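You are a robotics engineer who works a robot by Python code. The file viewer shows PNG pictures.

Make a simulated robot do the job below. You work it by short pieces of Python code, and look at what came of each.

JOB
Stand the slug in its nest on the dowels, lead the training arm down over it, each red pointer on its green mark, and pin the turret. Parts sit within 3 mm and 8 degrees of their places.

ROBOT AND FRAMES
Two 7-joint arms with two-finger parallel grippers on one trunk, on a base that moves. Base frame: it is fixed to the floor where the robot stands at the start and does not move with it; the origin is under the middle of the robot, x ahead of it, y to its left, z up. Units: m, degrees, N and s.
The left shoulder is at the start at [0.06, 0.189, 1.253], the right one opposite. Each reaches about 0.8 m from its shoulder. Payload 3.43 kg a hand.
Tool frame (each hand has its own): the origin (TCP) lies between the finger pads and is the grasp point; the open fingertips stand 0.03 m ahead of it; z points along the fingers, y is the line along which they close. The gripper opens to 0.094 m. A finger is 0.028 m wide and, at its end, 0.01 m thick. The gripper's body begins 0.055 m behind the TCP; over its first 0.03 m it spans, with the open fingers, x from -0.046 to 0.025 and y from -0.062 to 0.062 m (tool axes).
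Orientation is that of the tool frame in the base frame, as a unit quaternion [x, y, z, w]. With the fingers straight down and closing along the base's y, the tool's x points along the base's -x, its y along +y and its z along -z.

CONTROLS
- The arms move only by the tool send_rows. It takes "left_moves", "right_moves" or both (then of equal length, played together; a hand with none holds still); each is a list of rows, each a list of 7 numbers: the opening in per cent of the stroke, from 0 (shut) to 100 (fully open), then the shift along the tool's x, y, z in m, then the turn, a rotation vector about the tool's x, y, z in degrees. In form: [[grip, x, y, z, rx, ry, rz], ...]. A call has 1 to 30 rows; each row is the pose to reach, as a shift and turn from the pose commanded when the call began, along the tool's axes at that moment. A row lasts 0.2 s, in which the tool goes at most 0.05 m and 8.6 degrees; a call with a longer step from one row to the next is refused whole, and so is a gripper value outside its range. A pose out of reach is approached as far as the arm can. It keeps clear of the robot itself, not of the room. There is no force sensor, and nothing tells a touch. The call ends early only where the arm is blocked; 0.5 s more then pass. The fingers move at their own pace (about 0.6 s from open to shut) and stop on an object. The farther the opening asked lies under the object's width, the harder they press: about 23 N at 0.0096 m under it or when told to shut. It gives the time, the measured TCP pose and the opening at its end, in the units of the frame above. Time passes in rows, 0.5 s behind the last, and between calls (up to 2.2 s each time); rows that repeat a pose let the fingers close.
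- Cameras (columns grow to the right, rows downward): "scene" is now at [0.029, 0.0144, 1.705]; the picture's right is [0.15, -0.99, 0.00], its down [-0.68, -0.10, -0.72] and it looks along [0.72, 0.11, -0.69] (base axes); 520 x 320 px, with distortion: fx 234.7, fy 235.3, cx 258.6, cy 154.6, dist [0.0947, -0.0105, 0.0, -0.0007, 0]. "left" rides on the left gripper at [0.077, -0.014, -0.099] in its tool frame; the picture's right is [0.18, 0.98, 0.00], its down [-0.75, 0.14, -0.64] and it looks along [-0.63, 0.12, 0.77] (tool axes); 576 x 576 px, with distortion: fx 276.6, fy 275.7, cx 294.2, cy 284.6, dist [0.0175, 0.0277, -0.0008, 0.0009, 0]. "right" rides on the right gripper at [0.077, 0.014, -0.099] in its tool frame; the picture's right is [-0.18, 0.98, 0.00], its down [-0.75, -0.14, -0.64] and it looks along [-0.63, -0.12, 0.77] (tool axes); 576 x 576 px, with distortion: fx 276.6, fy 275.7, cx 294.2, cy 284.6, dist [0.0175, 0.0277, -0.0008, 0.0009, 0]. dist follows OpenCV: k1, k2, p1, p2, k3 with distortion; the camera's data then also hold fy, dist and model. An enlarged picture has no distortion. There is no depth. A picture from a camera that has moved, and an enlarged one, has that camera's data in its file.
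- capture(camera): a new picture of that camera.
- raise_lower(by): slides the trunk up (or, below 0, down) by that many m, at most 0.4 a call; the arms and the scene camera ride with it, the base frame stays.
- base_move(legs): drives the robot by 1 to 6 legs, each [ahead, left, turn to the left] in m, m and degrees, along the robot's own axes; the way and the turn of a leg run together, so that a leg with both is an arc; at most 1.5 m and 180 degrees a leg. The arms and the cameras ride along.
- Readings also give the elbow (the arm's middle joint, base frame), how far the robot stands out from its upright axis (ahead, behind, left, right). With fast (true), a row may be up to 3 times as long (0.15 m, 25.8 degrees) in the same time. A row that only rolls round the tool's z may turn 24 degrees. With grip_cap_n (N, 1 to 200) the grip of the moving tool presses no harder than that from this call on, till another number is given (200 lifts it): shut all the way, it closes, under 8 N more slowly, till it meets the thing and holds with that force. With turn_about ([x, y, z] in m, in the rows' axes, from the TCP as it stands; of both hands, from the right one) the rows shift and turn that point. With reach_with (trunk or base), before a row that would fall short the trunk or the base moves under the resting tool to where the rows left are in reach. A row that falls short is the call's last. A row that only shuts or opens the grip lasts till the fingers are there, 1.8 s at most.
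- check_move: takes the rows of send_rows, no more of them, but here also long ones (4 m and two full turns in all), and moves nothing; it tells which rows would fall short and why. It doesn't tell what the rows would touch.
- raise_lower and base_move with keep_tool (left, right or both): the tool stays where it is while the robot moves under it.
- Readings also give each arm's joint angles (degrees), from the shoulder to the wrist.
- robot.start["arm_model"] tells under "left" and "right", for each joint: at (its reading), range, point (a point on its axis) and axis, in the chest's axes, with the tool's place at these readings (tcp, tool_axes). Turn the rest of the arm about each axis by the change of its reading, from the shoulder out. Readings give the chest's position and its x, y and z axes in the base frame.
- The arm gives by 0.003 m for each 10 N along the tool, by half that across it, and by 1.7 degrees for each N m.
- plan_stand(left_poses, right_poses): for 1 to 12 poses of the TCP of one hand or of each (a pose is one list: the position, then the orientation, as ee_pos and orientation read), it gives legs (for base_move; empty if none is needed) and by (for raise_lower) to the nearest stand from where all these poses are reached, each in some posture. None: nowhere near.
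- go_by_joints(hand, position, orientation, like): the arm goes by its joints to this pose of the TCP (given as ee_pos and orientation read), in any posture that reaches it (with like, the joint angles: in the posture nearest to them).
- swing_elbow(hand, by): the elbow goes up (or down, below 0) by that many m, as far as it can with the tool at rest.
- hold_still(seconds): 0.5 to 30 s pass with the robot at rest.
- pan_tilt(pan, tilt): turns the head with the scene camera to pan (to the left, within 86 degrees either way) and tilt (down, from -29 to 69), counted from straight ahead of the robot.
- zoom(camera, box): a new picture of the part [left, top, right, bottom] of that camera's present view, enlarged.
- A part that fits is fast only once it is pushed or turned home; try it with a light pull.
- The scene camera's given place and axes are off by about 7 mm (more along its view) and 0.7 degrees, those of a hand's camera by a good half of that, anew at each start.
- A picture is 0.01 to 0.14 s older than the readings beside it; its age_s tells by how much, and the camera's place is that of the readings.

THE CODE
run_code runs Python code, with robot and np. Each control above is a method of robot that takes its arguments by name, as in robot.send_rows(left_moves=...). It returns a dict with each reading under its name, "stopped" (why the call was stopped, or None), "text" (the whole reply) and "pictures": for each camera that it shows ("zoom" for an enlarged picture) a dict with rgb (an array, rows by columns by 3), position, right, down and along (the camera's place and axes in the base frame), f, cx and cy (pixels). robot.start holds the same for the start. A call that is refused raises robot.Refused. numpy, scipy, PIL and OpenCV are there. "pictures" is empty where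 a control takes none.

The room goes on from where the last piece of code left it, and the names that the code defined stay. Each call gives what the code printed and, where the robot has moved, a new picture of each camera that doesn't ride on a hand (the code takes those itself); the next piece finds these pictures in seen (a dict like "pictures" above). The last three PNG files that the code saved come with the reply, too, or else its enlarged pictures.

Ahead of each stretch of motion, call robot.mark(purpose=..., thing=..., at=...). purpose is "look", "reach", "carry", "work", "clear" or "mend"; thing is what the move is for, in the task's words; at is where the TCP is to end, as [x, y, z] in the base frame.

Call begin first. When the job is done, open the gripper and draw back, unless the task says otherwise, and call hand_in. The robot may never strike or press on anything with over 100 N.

Request:
begin()

```text
The code runs in /workdir/runs/start0.
time_s: 0.0
left_ee_pos: [0.3236, 0.4321, 1.0531]
left_orientation: [0.0, 1.0, 0.0, -0.001]
left_gripper_width: 0.0941
left_joint angles: [43.0, 20.9, 27.2, 103.5, 0.0, 28.5, -43.0]
left_elbow: [0.2033, 0.3243, 1.4799]
right_ee_pos: [0.3197, -0.145, 1.1501]
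right_orientation: [0.0, 1.0, -0.001, 0.0]
right_gripper_width: 0.0941
right_joint angles: [-9.5, -0.4, 16.0, 128.8, 0.0, 35.6, 9.5]
right_elbow: [0.132, -0.1773, 1.5564]
trunk travel left (down, up): [-0.825, 0.165]
robot x, y, heading: [-0.0035, -0.0022, -0.2]
stands out: [0.377, 0.23, 0.495, 0.263]
chest position: [0.0004, 0.0006, 1.2527]
chest axes: [[1.0, 0.0, -0.0009], [0.0, 1.0, -0.0008], [0.0009, 0.0008, 1.0]]
head pan, tilt: [8.4, 43.5]
at 0 s; pictures: scene
```

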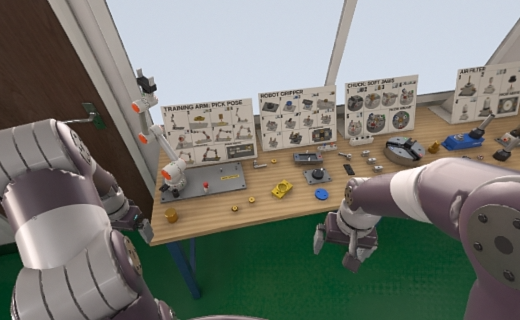

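```python
from PIL import Image
import cv2, json
print(robot.start.keys())
print(robot.start['text'] if 'text' in robot.start else '')
def save(p,name):
    Image.fromarray(np.asarray(p['rgb']).astype(np.uint8)).save(name)
def info(p):
    return {k:(np.round(v,4).tolist() if hasattr(v,'__len__') and not isinstance(v,str) else v) for k,v in p.items() if k!='rgb'}
print(info(robot.start['pictures']['scene']))
z1=robot.zoom(camera='scene',box=[155,90,265,170])['pictures']['zoom']; save(z1,'z1.png'); print(info(z1), z1['rgb'].shape)
z2=robot.zoom(camera='scene',box=[145,145,275,235])['pictures']['zoom']; save(z2,'z2.png'); print(info(z2), z2['rgb'].shape)
z3=robot.zoom(camera='scene',box=[100,60,230,210])['pictures']['zoom']; save(z3,'z3.png'); print(info(z3), z3['rgb'].shape)
```

```text
dict_keys(['stopped', 'text', 'time_s', 'left_ee_pos', 'left_orientation', 'left_gripper_width', 'left_joint angles', 'left_elbow', 'right_ee_pos', 'right_orientation', 'right_gripper_width', 'right_joint angles', 'right_elbow', 'trunk travel left (down, up)', 'robot x, y, heading', 'stands out', 'chest position', 'chest axes', 'head pan, tilt', 'pictures', 'arm_model'])
time_s: 0.0
left_ee_pos: [0.3236, 0.4321, 1.0531]
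left_orientation: [0.0, 1.0, 0.0, -0.001]
left_gripper_width: 0.0941
left_joint angles: [43.0, 20.9, 27.2, 103.5, 0.0, 28.5, -43.0]
left_elbow: [0.2033, 0.3243, 1.4799]
right_ee_pos: [0.3197, -0.145, 1.1501]
right_orientation: [0.0, 1.0, -0.001, 0.0]
right_gripper_width: 0.0941
right_joint angles: [-9.5, -0.4, 16.0, 128.8, 0.0, 35.6, 9.5]
right_elbow: [0.132, -0.1773, 1.5564]
trunk travel left (down, up): [-0.825, 0.165]
robot x, y, heading: [-0.0035, -0.0022, -0.2]
stands out: [0.377, 0.23, 0.495, 0.263]
chest position: [0.0004, 0.0006, 1.2527]
chest axes: [[1.0, 0.0, -0.0009], [0.0, 1.0, -0.0008], [0.0009, 0.0008, 1.0]]
head pan, tilt: [8.4, 43.5]
{'position': [0.029, 0.0144, 1.705], 'right': [0.1463, -0.9892, 0.0007], 'down': [-0.6813, -0.1012, -0.725], 'along': [0.7173, 0.1056, -0.6888], 'f': 234.7, 'cx': 258.6, 'cy': 154.6, 'fy': 235.3, 'dist': [0.0947, -0.0105, 0.0, -0.0007, 0.0], 'model': 'radial', 'age_s': 0.041}
{'position': [0.029, 0.0144, 1.705], 'right': [0.1463, -0.9892, 0.0007], 'down': [-0.6813, -0.1012, -0.725], 'along': [0.7173, 0.1056, -0.6888], 'f': 949.5, 'cx': 452.7, 'cy': 258.8, 'age_s': 0.041} (321, 520, 3)
{'position': [0.029, 0.0144, 1.705], 'right': [0.1463, -0.9892, 0.0007], 'down': [-0.6813, -0.1012, -0.725], 'along': [0.7173, 0.1056, -0.6888], 'f': 847.5, 'cx': 431.0, 'cy': 34.4, 'age_s': 0.041} (321, 520, 3)
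{'position': [0.029, 0.0144, 1.705], 'right': [0.1463, -0.9892, 0.0007], 'down': [-0.6813, -0.1012, -0.725], 'along': [0.7173, 0.1056, -0.6888], 'f': 509.7, 'cx': 456.0, 'cy': 201.6, 'age_s': 0.041} (321, 520, 3)
at 0 s; pictures: z1.png, z2.png, z3.png
```

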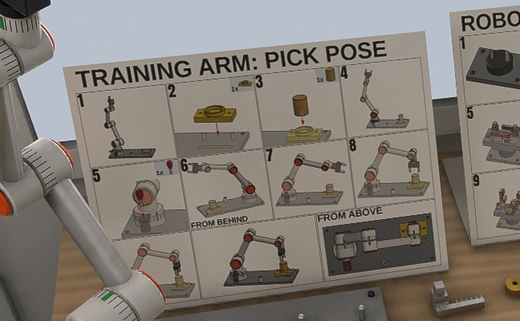

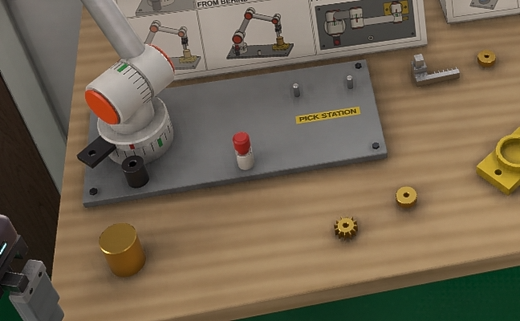

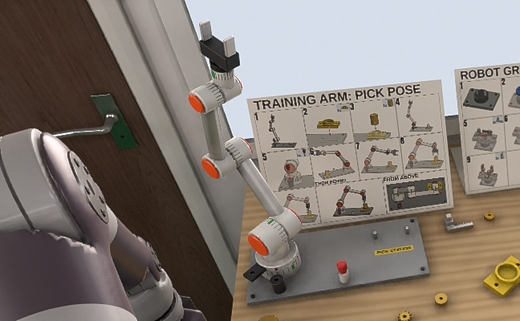

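```python
def zoom(cam,box,name,scale=2):
    z=robot.zoom(camera=cam,box=box)['pictures']['zoom']
    im=Image.fromarray(np.asarray(z['rgb']).astype(np.uint8))
    if scale!=1: im=im.resize((int(im.width*scale),int(im.height*scale)),Image.LANCZOS)
    im.save(name)
    return z
z=zoom('scene',[162,105,212,136],'a.png')
z=zoom('scene',[205,100,255,131],'b.png')
z=zoom('scene',[165,122,215,153],'c.png')
```

```text
at 0 s; pictures: a.png, b.png, c.png
```

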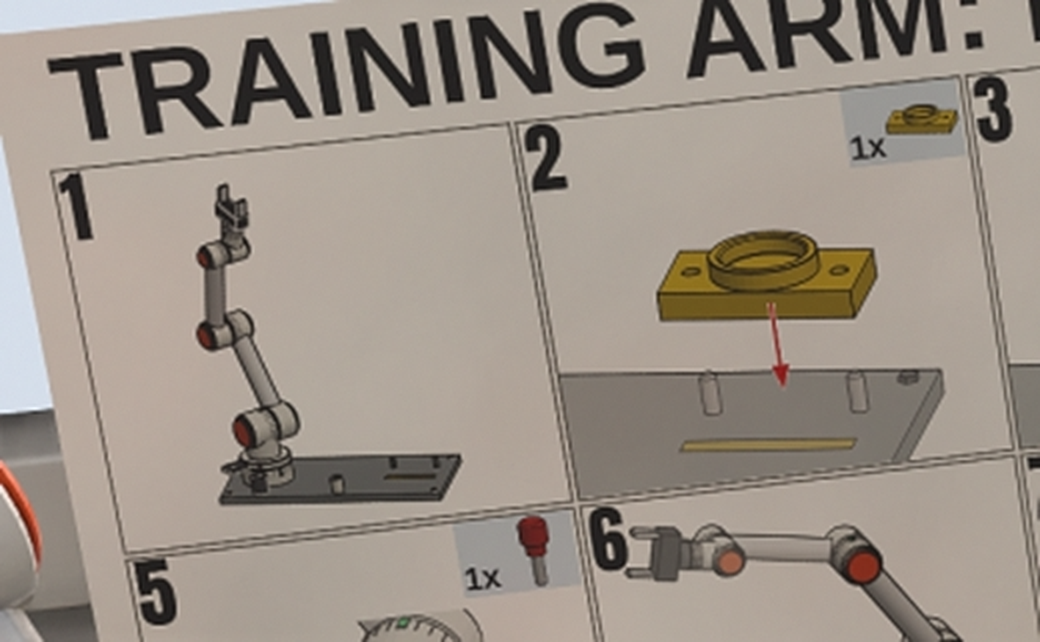

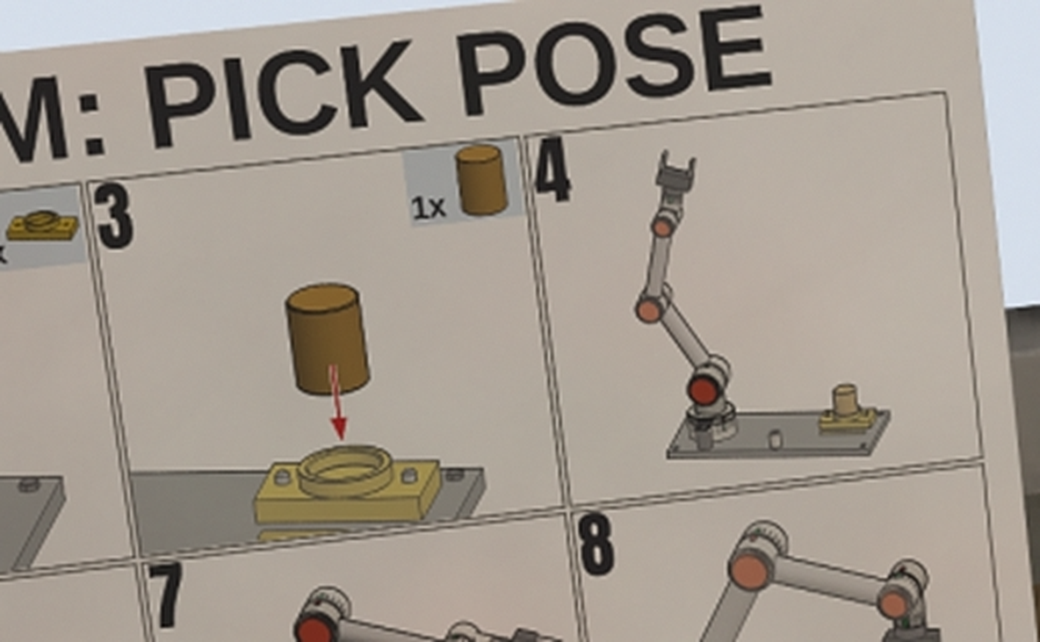

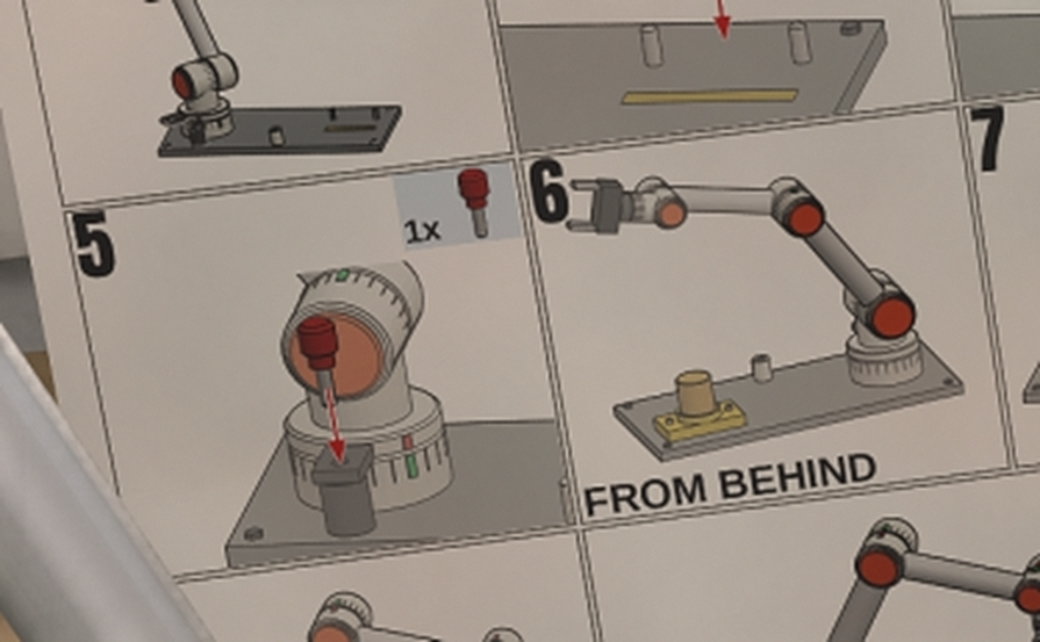

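```python
z=zoom('scene',[205,117,255,148],'a.png')
z=zoom('scene',[172,138,222,169],'b.png')
z=zoom('scene',[212,134,262,165],'c.png')
```

```text
at 0 s; pictures: a.png, b.png, c.png
```

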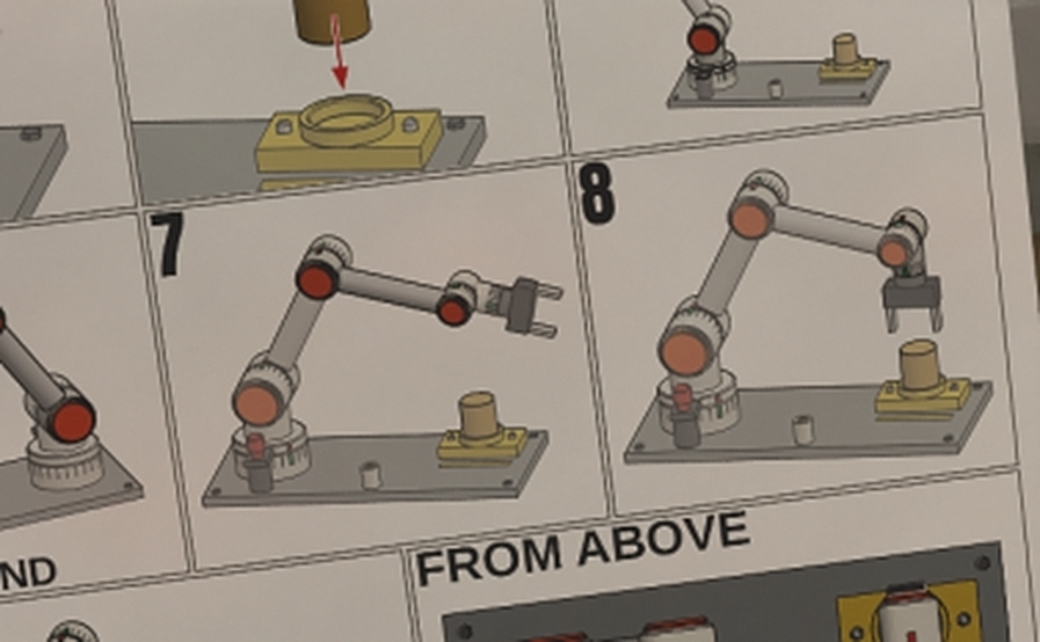

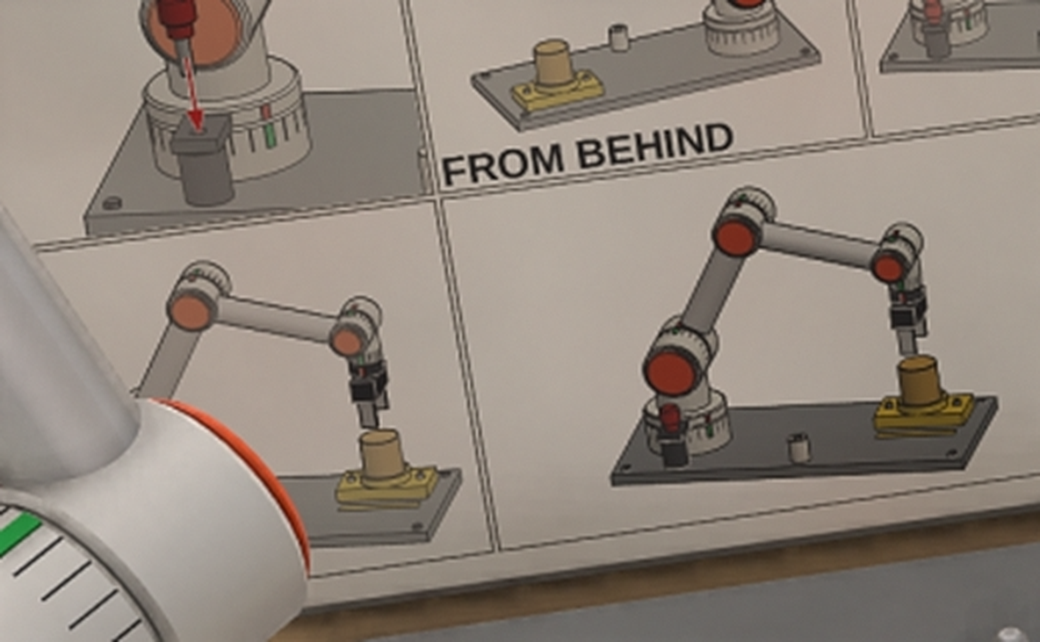

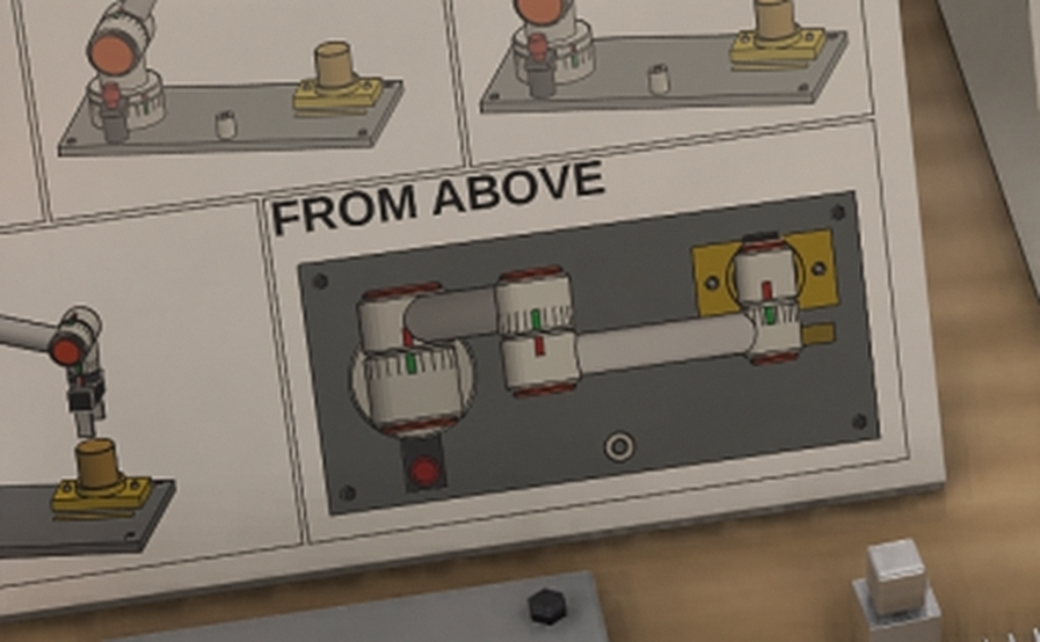

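```python
L0=robot.capture(camera='left')['pictures']['left']; R0=robot.capture(camera='right')['pictures']['right']
S0=robot.start['pictures']['scene']
print(info(L0)); print(info(R0))
def savei(p,name,scale=2):
    im=Image.fromarray(np.asarray(p['rgb']).astype(np.uint8))
    if scale!=1: im=im.resize((int(im.width*scale),int(im.height*scale)),Image.LANCZOS)
    im.save(name)
savei(L0,'a.png'); savei(R0,'b.png'); savei(S0,'c.png')
print(json.dumps(robot.start['arm_model']))
```

```text
{'position': [0.2447, 0.4195, 1.1535], 'right': [-0.1839, 0.9829, 0.0004], 'down': [0.7551, 0.141, 0.6403], 'along': [0.6294, 0.1181, -0.7681], 'f': 276.6, 'cx': 294.2, 'cy': 284.6, 'fy': 275.7, 'dist': [0.0175, 0.0277, -0.0008, 0.0009, 0.0], 'model': 'radial', 'age_s': 0.017}
{'position': [0.2411, -0.1301, 1.2507], 'right': [0.1837, 0.983, -0.0037], 'down': [0.7547, -0.1386, 0.6413], 'along': [0.6299, -0.1206, -0.7672], 'f': 276.6, 'cx': 294.2, 'cy': 284.6, 'fy': 275.7, 'dist': [0.0175, 0.0277, -0.0008, 0.0009, 0.0], 'model': 'radial', 'age_s': 0.025}
{"left": {"at": [42.97, 20.89, 27.18, 103.46, -0.01, 28.46, -42.97], "range": [[-129.0, 129.0], [-18.0, 155.0], [-26.0, 95.0], [2.0, 147.0], [-164.0, 164.0], [-115.0, 55.0], [-172.0, 172.0]], "point": [[0.059, 0.1879, -0.0994], [0.0589, 0.1878, 0.0006], [0.1002, 0.2263, 0.149], [0.2035, 0.3225, 0.2294], [0.256, 0.3714, 0.17], [0.3203, 0.4313, 0.0084], [0.3204, 0.4314, -0.0616]], "axis": [[-0.0009, -0.0008, 1.0], [-0.6816, 0.7317, 0.0], [-0.6816, 0.7317, 0.0], [-0.6816, 0.7317, 0.0], [-0.3495, -0.3255, 0.8786], [-0.6815, 0.7318, 0.0], [-0.0009, -0.0009, 1.0]], "slides": [false, false, false, false, false, false, false], "tcp": [0.3205, 0.4315, -0.1966], "tool_axes": [[-1.0, 0.0001, -0.0009], [0.0001, 1.0, 0.0009], [0.0009, 0.0009, -1.0]]},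 "right": {"at": [-9.45, -0.42, 16.03, 128.78, -0.01, 35.62, 9.45], "range": [[-129.0, 129.0], [-18.0, 155.0], [-26.0, 95.0], [2.0, 147.0], [-164.0, 164.0], [-115.0, 55.0], [-172.0, 172.0]], "point": [[0.059, -0.1898, -0.0997], [0.0589, -0.1899, 0.0003], [0.0576, -0.1902, 0.1591], [0.1325, -0.1778, 0.3027], [0.2101, -0.1649, 0.2526], [0.3159, -0.1472, 0.1032], [0.3159, -0.1471, 0.0332]], "axis": [[0.0009, 0.0008, -1.0], [-0.1642, 0.9864, 0.0007], [-0.1642, 0.9864, 0.0007], [-0.1642, 0.9864, 0.0007], [0.5752, 0.0963, -0.8123], [-0.1643, 0.9864, 0.0006], [0.0009, 0.0008, -1.0]], "slides": [false, false, false, false, false, false, false], "tcp": [0.3161, -0.147, -0.1018], "tool_axes": [[-1.0, 0.0, -0.0009], [0.0, 1.0, 0.0008], [0.0009, 0.0008, -1.0]]}}
at 0 s; pictures: a.png, b.png, c.png
```

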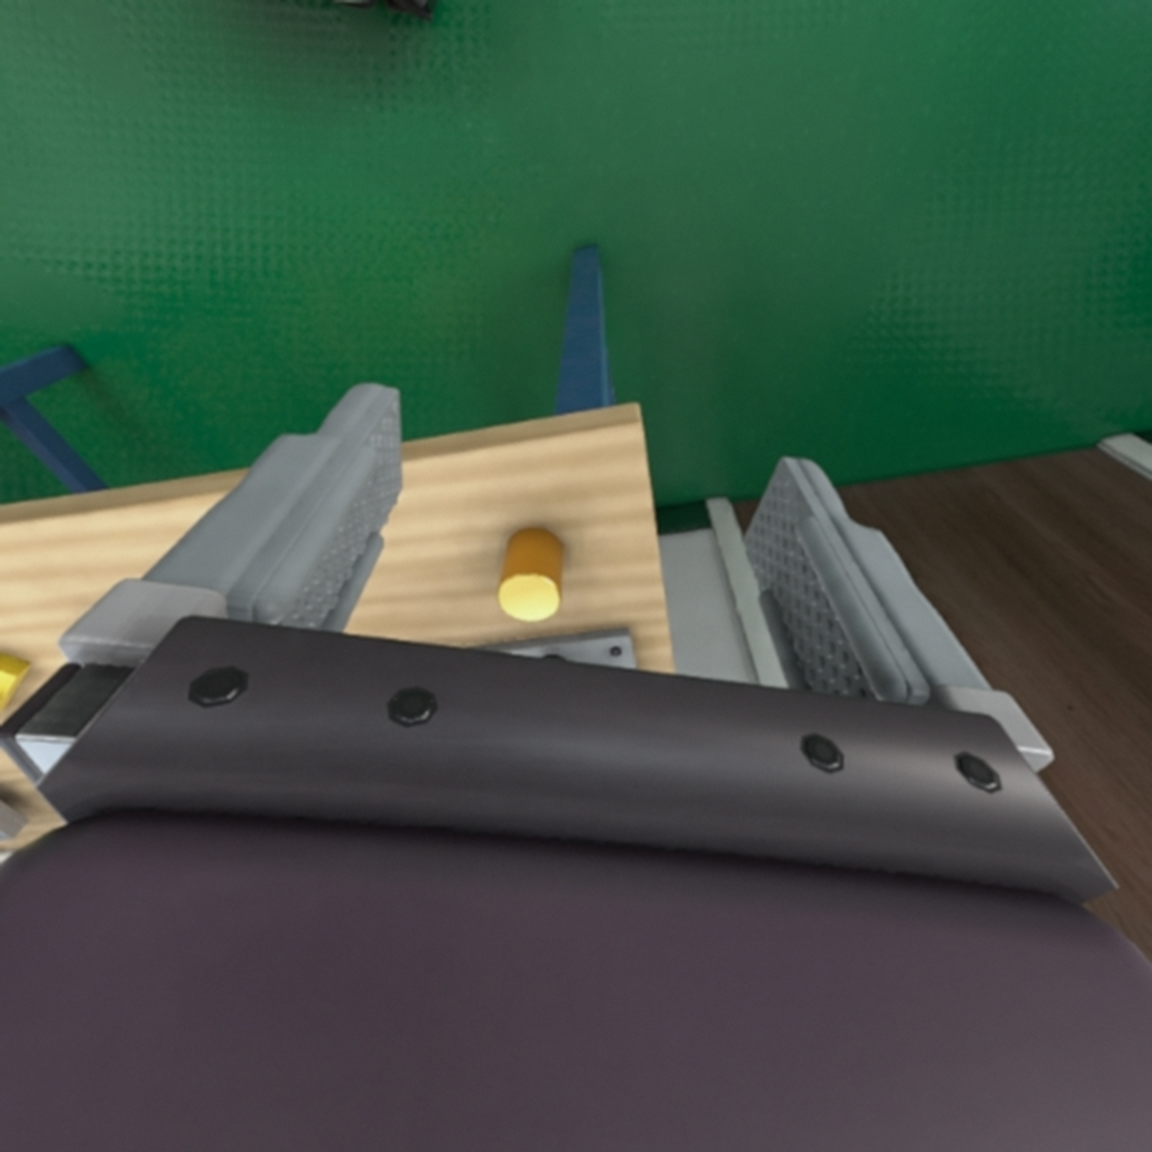

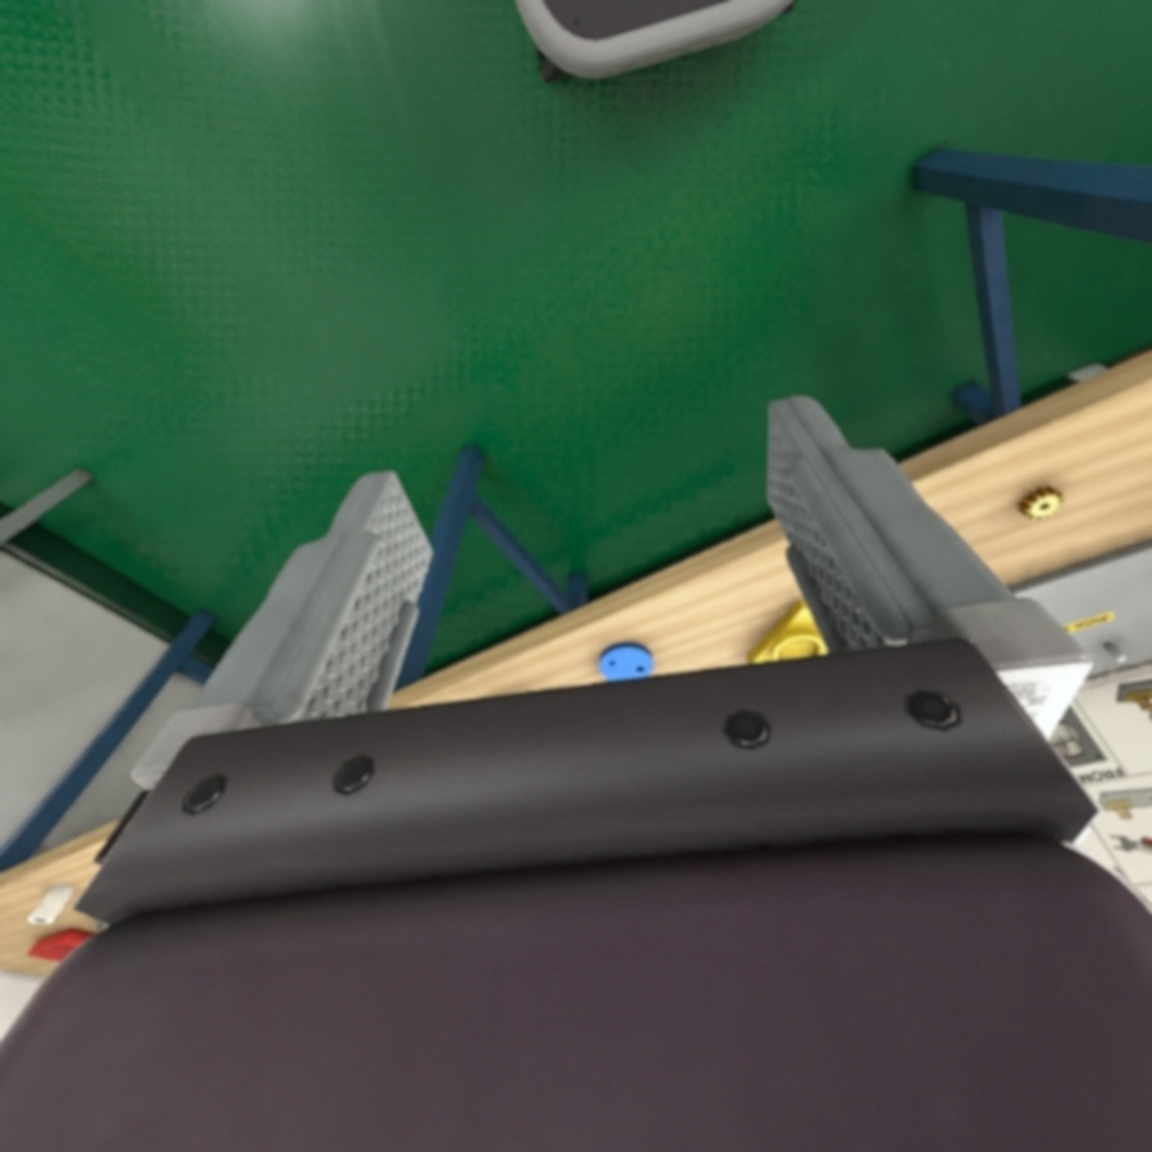

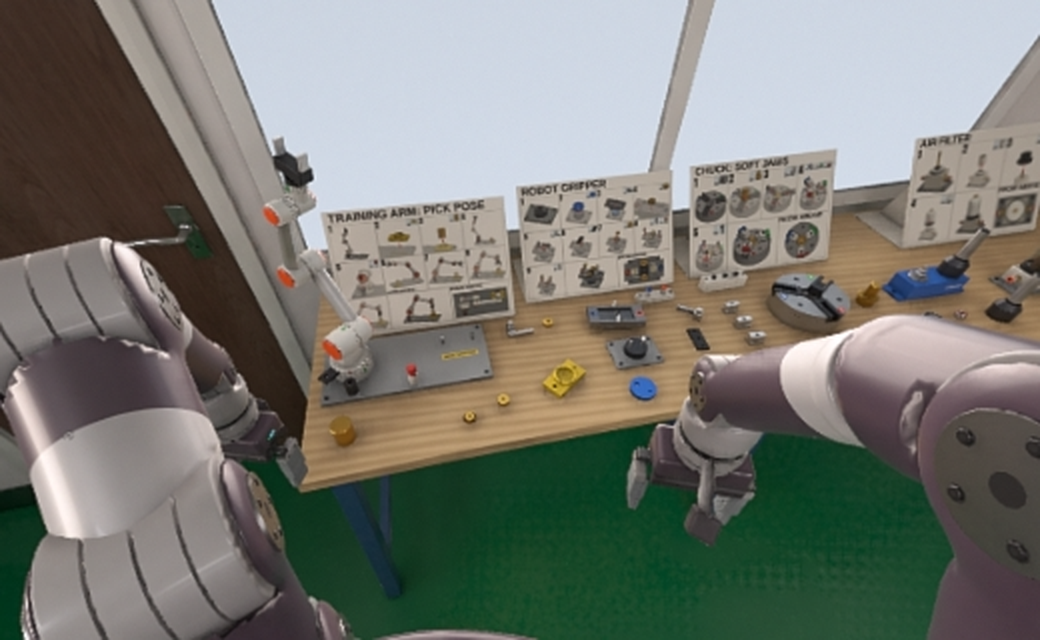

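```python
from scipy.spatial.transform import Rotation as Rot
from scipy.optimize import least_squares
def cam(p):
    return {k:(np.array(v,float) if k in('position','right','down','along','dist') else v) for k,v in p.items() if k!='rgb'}
def Rc(p): return np.array([p['right'],p['down'],p['along']],float).T
def ray(p,uv,s=1):
    u,v=(np.array(uv,float)+0.5)/s-0.5
    K=np.array([[p['f'],0,p['cx']],[0,p.get('fy',p['f']),p['cy']],[0,0,1]])
    d=np.array(p.get('dist',[0,0,0,0,0]),float)
    x,y=cv2.undistortPoints(np.array([[[u,v]]]),K,d)[0,0]
    r=Rc(p)@np.array([x,y,1]); return np.array(p['position'],float), r/np.linalg.norm(r)
def proj(p,X,s=1):
    X=np.atleast_2d(np.array(X,float))
    K=np.array([[p['f'],0,p['cx']],[0,p.get('fy',p['f']),p['cy']],[0,0,1]])
    d=np.array(p.get('dist',[0,0,0,0,0]),float)
    Xc=(X-np.array(p['position']))@Rc(p)
    uv=cv2.projectPoints(Xc,np.zeros(3),np.zeros(3),K,d)[0][:,0]
    return (uv+0.5)*s-0.5
def onz(p,uv,z,s=1):
    o,r=ray(p,uv,s); return o+r*(z-o[2])/r[2]
def tri(rays):
    A=np.zeros((3,3));b=np.zeros(3)
    for o,r in rays:
        M=np.eye(3)-np.outer(r,r);A+=M;b+=M@o
    X=np.linalg.solve(A,b)
    return X,[float(np.round(np.linalg.norm(np.cross(X-o,r))*1000,1)) for o,r in rays]
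np.set_printoptions(precision=4,suppress=True,linewidth=160)
print('slug top',tri([ray(L0,(529,597),2),ray(z2,(118,238))]))
print('bolt',tri([ray(L0,(615,651),2),ray(z2,(93,190))]))
print('corner',tri([ray(L0,(640,420),2),ray(S0,(299,486),2)]))
print('gear',tri([ray(R0,(1042,506),2),ray(z2,(346,226))]))
print('blue',tri([ray(R0,(627,664),2),ray(S0,(643,387),2)]))
ZA=zoom('scene',[150,160,210,215],'a.png'); ZB=zoom('scene',[200,155,255,200],'b.png'); ZC=zoom('scene',[255,170,310,205],'c.png')
```

```text
slug top (array([0.4917, 0.4287, 0.8959]), [5.6, 5.6])
bolt (array([0.5758, 0.5063, 0.855 ]), [5.9, 5.9])
corner (array([0.3834, 0.4749, 0.851 ]), [7.0, 7.0])
gear (array([0.5789, 0.1985, 0.8444]), [3.2, 3.2])
blue (array([ 0.727 , -0.1754,  0.8344]), [3.4, 3.4])
at 0 s; pictures: a.png, b.png, c.png
```

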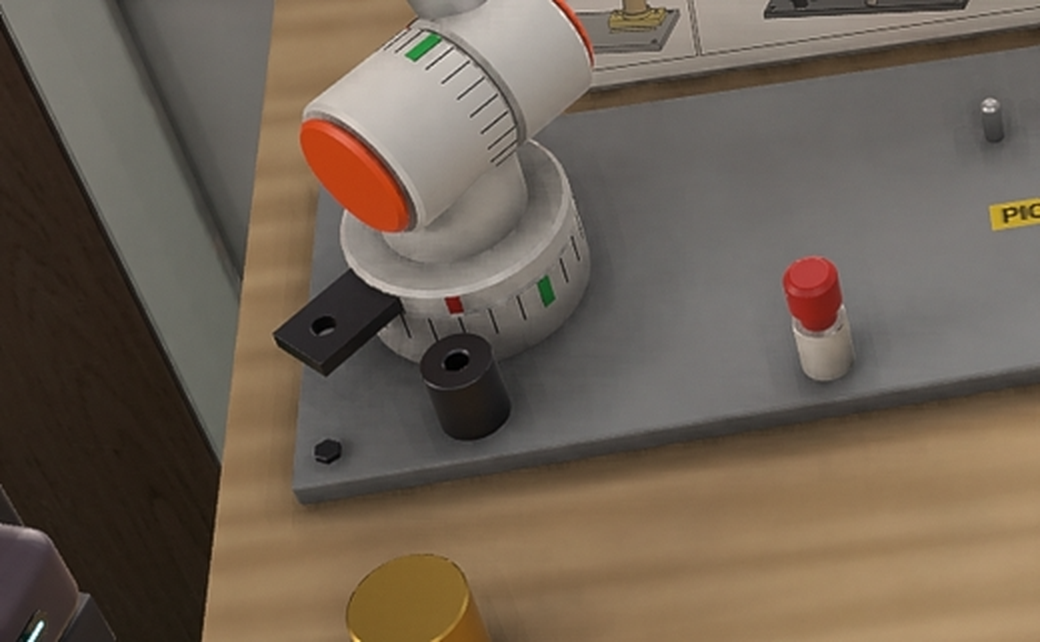

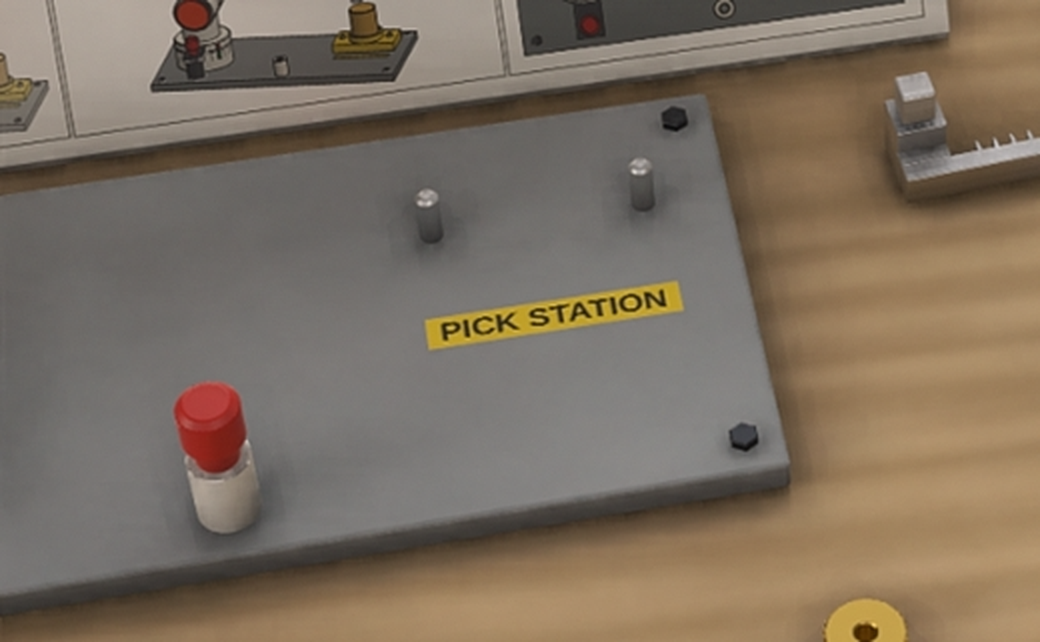

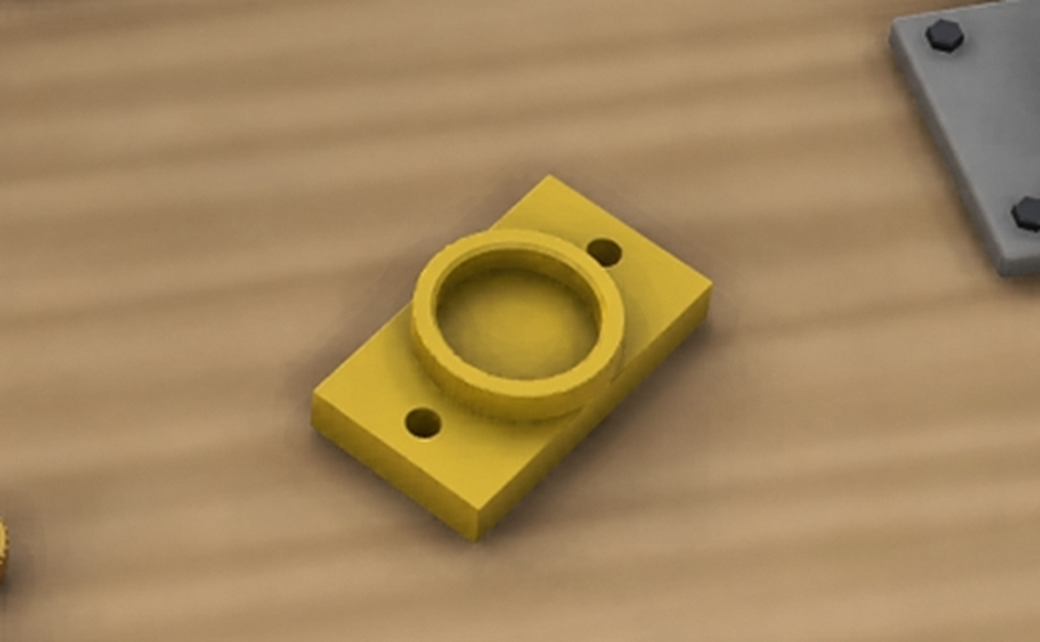

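```python
zt=0.84
for n,p,uv,z in [('plate FL top',ZA,(294,489),zt+.012),('plate FR top',ZB,(789,464),zt+.012),('plate BR top',ZB,(706,95),zt+.012),
  ('dowel1 base',ZB,(431,236),zt+.012),('dowel2 base',ZB,(643,204),zt+.012),('pin holder base',ZB,(228,510),zt+.012),('post base',ZA,(474,412),zt+.012),
  ('nest c1',ZC,(549,175),zt+.014),('nest c2',ZC,(712,283),zt+.014),('nest c3',ZC,(479,509),zt+.014),('nest c4',ZC,(313,393),zt+.014),('nest h1',ZC,(604,252),zt+.014),('nest h2',ZC,(423,423),zt+.014),
  ('table corner',S0,(299,486),zt),('table edge',S0,(650,420),zt),('board BR',ZB,(948,33),zt),('board B',ZB,(0,163),zt)]:
    print(n,onz(p,uv,z,2))
ZD=zoom('scene',[125,64,175,114],'a.png'); ZE=zoom('scene',[125,92,185,150],'b.png'); ZF=zoom('scene',[130,122,195,185],'c.png')
```

```text
plate FL top [0.5632 0.5181 0.852 ]
plate FR top [0.6929 0.1687 0.852 ]
plate BR top [0.8523 0.2285 0.852 ]
dowel1 base [0.772  0.3079 0.852 ]
dowel2 base [0.7972 0.2394 0.852 ]
pin holder base [0.6487 0.341  0.852 ]
post base [0.6063 0.4662 0.852 ]
nest c1 [0.7645 0.0012 0.854 ]
nest c2 [ 0.7351 -0.0417  0.854 ]
nest c3 [0.6575 0.0105 0.854 ]
nest c4 [0.6861 0.0536 0.854 ]
nest h1 [ 0.7411 -0.0143  0.854 ]
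nest h2 [0.681  0.0261 0.854 ]
table corner [0.3957 0.4826 0.84  ]
table edge [ 0.6352 -0.181   0.84  ]
board BR [0.9086 0.1499 0.84  ]
board B [0.7939 0.4719 0.84  ]
at 0 s; pictures: a.png, b.png, c.png
```

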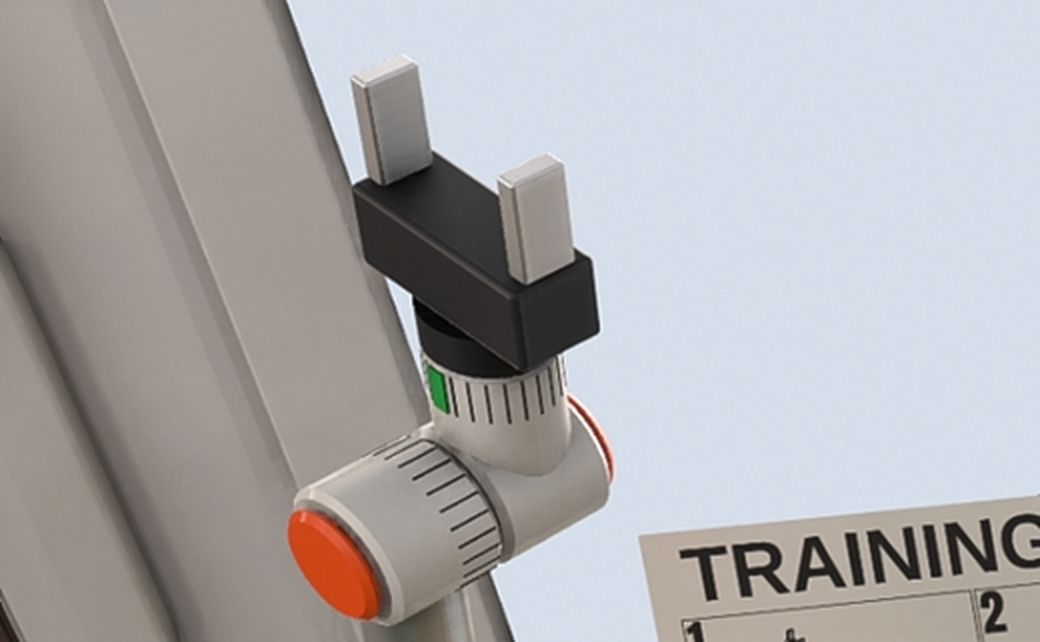

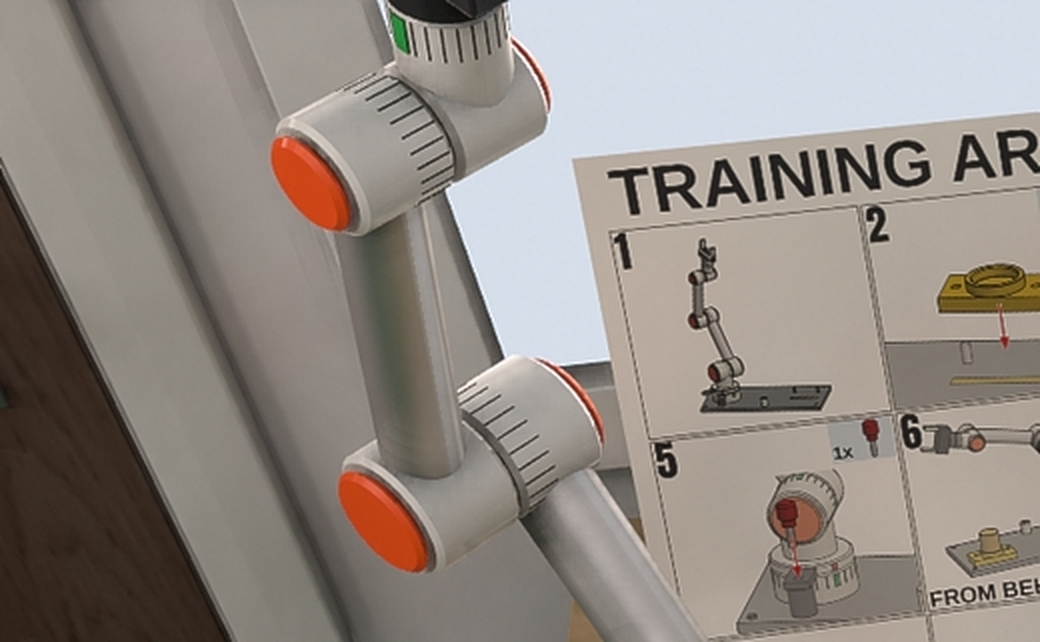

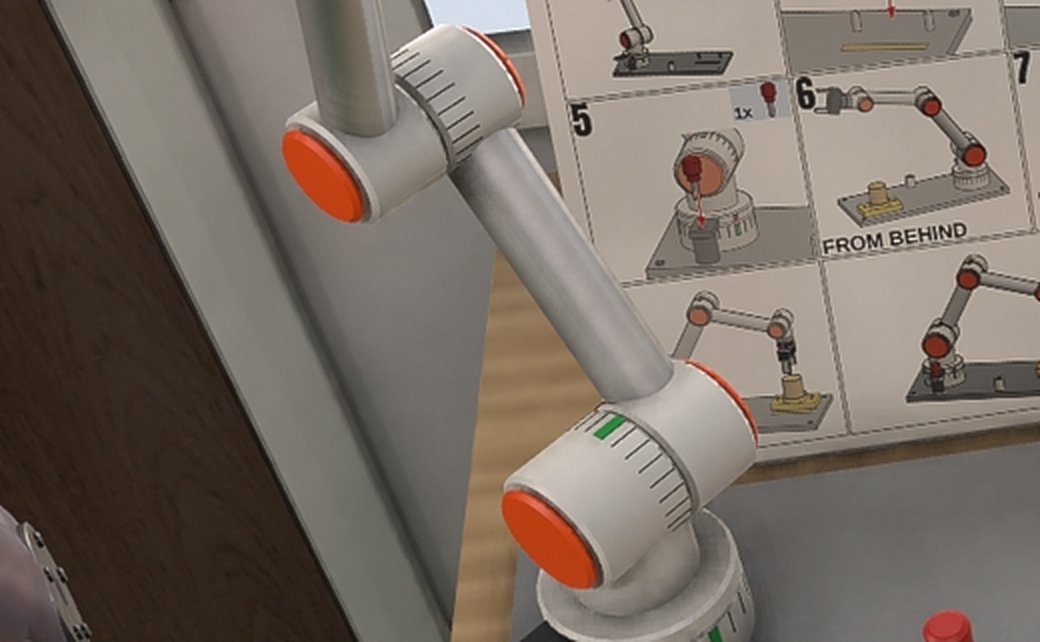

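```python
hd=np.radians(20.3); nv=np.array([np.cos(hd),np.sin(hd),0]); tv=np.array([-np.sin(hd),np.cos(hd),0])
def nt(X): return np.array([X@nv,X@tv,X[2]])
for n,p,uv,z in [('leg1 L',L0,(576,250),0),('leg1 R',L0,(598,248),0),('leg1 by R',R0,(917,160),0),('leg1 by R',R0,(917,188),0),('leg2',R0,(462,450),0),('leg2',R0,(484,452),0),('leg back',R0,(965,388),0),('leg back2',R0,(578,578),0),
   ('door',L0,(740,503),0),('door',L0,(1100,447),0),('wall',R0,(620,590),0),('caster',R0,(548,75),0),('bumper',R0,(600,78),0.12),('bumper',R0,(780,12),0.12),('bumper',R0,(520,5),0.12),('bumper',R0,(600,78),0.25),('bumper',R0,(780,12),0.25),('bumper',R0,(520,5),0.25),('casterL',L0,(425,18),0)]:
    X=onz(p,uv,z,2); print(n,X,nt(X))
print(robot.run_code if hasattr(robot,'run_code') else '', [a for a in dir(robot) if not a.startswith('_')])
ZG=zoom('scene',[192,125,222,143],'a.png'); ZH=zoom('scene',[212,124,242,142],'b.png'); ZI=zoom('scene',[228,121,258,140],'c.png')
```

```text
leg1 L [0.4481 0.4339 0.    ] [0.5708 0.2515 0.    ]
leg1 R [0.4377 0.4726 0.    ] [0.5745 0.2914 0.    ]
leg1 by R [0.4389 0.4201 0.    ] [0.5574 0.2417 0.    ]
leg1 by R [0.4808 0.4293 0.    ] [0.5999 0.2358 0.    ]
leg2 [ 0.8274 -0.5663  0.    ] [ 0.5796 -0.8182  0.    ]
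leg2 [ 0.8426 -0.514   0.    ] [ 0.6119 -0.7744  0.    ]
leg back [0.8926 0.6115 0.    ] [1.0493 0.2639 0.    ]
leg back2 [ 1.2939 -0.3647  0.    ] [ 1.0871 -0.7909  0.    ]
door [0.911  0.9229 0.    ] [1.1746 0.5495 0.    ]
door [0.6321 1.6479 0.    ] [1.1646 1.3263 0.    ]
wall [ 1.3644 -0.2486  0.    ] [ 1.1934 -0.7065  0.    ]
caster [ 0.2034 -0.1973  0.    ] [ 0.1223 -0.2556  0.    ]
bumper [ 0.2244 -0.1149  0.12  ] [ 0.1706 -0.1856  0.12  ]
bumper [0.2115 0.1436 0.12  ] [0.2482 0.0613 0.12  ]
bumper [ 0.1346 -0.2135  0.12  ] [ 0.0521 -0.2469  0.12  ]
bumper [ 0.2263 -0.1166  0.25  ] [ 0.1718 -0.1879  0.25  ]
bumper [0.2149 0.1121 0.25  ] [0.2404 0.0306 0.25  ]
bumper [ 0.1468 -0.2039  0.25  ] [ 0.067  -0.2422  0.25  ]
casterL [0.2111 0.1722 0.    ] [0.2577 0.0882 0.    ]
<function Robot.__getattr__.<locals>.call at 0x7f41e598fa60> ['Refused', 'start']
at 0 s; pictures: a.png, b.png, c.png
```

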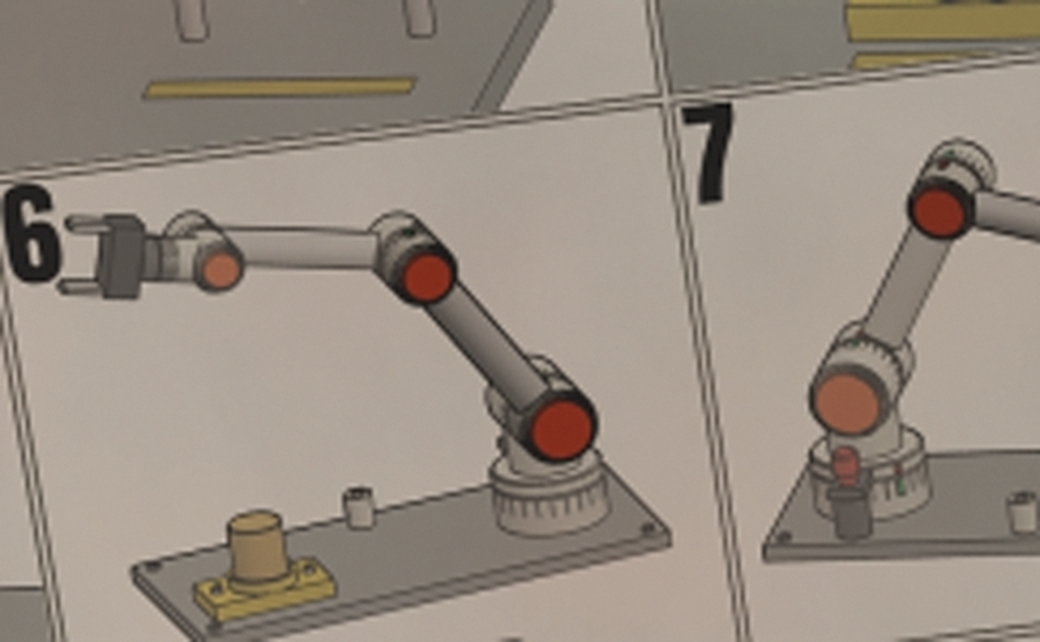

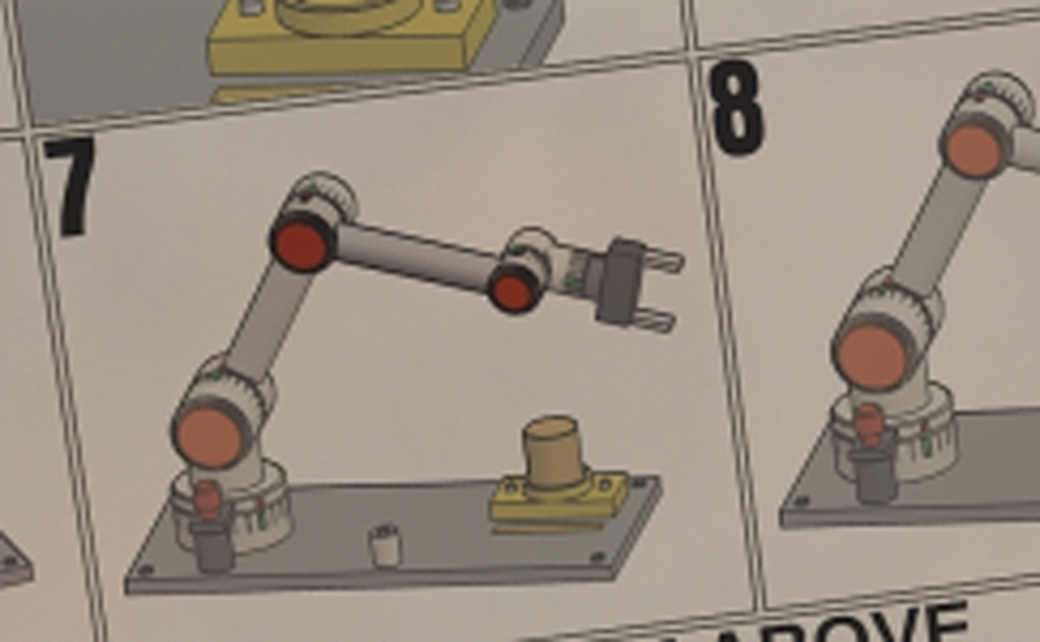

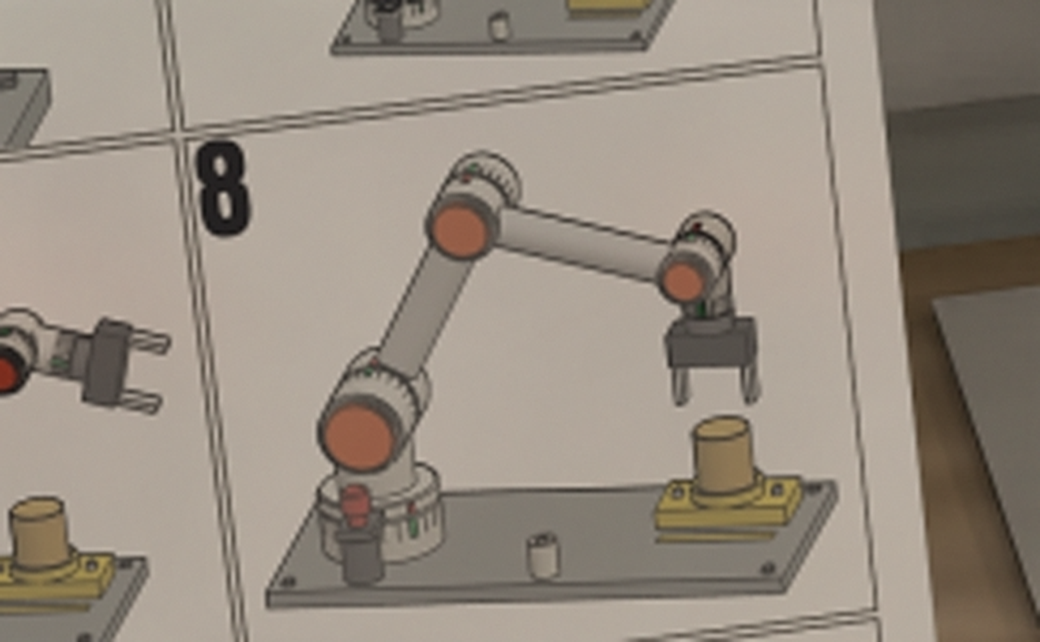

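```python
ZS0=zoom('scene',[155,200,190,228],'a.png')
ZL0=zoom('left',[230,250,330,350],'b.png')
ZR0=zoom('right',[476,220,576,345],'c.png')
AM=robot.start['arm_model']
def fk_chest(hand,q,allp=False):
    m=AM[hand]; R=np.eye(3); t=np.zeros(3); pts=[]
    for i in range(7):
        a=np.array(m['axis'][i]);a=a/np.linalg.norm(a); p=np.array(m['point'][i])
        pts.append(R@p+t)
        Ri=Rot.from_rotvec(a*np.radians(q[i]-m['at'][i])).as_matrix()
        t=R@(p-Ri@p)+t; R=R@Ri
    P=R@np.array(m['tcp'])+t; Rt=R@np.array(m['tool_axes']).T
    return (P,Rt,pts) if allp else (P,Rt)
def ik(hand,P,R,chest,q0,w=0.002):
    cp,cR=chest; Pc=cR.T@(np.array(P)-cp); Rcc=cR.T@R
    rg=np.array(AM[hand]['range']); q0=np.clip(q0,rg[:,0]+1.1,rg[:,1]-1.1)
    def f(q):
        p,r=fk_chest(hand,q)
        return np.r_[(p-Pc)*1000,np.degrees(Rot.from_matrix(r@Rcc.T).as_rotvec())*3,(q-q0)*w]
    s=least_squares(f,q0,bounds=(rg[:,0]+1,rg[:,1]-1))
    return s.x,np.linalg.norm(s.fun[:6])
def Rz(d): return Rot.from_euler('z',d,degrees=True).as_matrix()
def Rax(a,d): return Rot.from_rotvec(np.array(a,float)/np.linalg.norm(a)*np.radians(d)).as_matrix()
DOWN=np.diag([-1.,1,-1])
def Wn(n,t,z): return nv*n+tv*t+np.array([0,0,z])
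def frame(z,x):
    z=np.array(z,float);z/=np.linalg.norm(z);x=np.array(x,float);x=x-z*(x@z);x/=np.linalg.norm(x)
    return np.array([x,np.cross(z,x),z]).T
for n,p,uv,z in [('lug',ZA,(323,326),0.887),('post top',ZA,(457,361),0.88)]:
    print(n,nt(onz(p,uv,z,2)))
ch=(Wn(0.295,0,1.2527),Rz(20.3))
qR=np.array(AM['right']['at']);qL=np.array(AM['left']['at'])
# nest: long axis heading -34 at pick, -69.7 at place
for sgn in (1,-1):
    q=qR
    for nm,P,h in [('pick',[0.711,0.006,0.875],-34),('place',[0.785,0.274,0.91],-69.7),('place',[0.785,0.274,0.885],-69.7)]:
        R=frame([0,0,-1],sgn*np.array([np.cos(np.radians(h)),np.sin(np.radians(h)),0]))
        q,e=ik('right',P,R,ch,q);print(sgn,nm,q.round(0),round(e,2))
q=qL
for nm,P,h in [('slug',[0.49,0.43,0.9],0),('place',[0.785,0.274,0.95],0)]:
    q,e=ik('left',P,Rz(h)@DOWN,ch,q);print(nm,q.round(0),round(e,2))
```

```text
lug [0.754  0.2744 0.887 ]
post top [0.7328 0.2267 0.88  ]
1 pick [  9.  50.  29. 101. -72.   0. -63.] 0.0
1 place [-20.  71.   7.  63.  -0.  39. -70.] 0.0
1 place [-20.  75.   7.  60.  -0.  38. -70.] 0.0
-1 pick [  9.  51.  28. 101.  18.  -0.  27.] 0.0
-1 place [-20.  71.   7.  64.  -0.  39. 110.] 0.0
-1 place [-20.  75.   7.  61.  -0.  38. 110.] 0.0
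slug [ 10.  34.  47. 105.  -0.  -5. -30.] 0.0
place [-23.  64.  14.  58.   0.  44.   3.] 0.0
at 0 s; pictures: a.png, b.png, c.png
```

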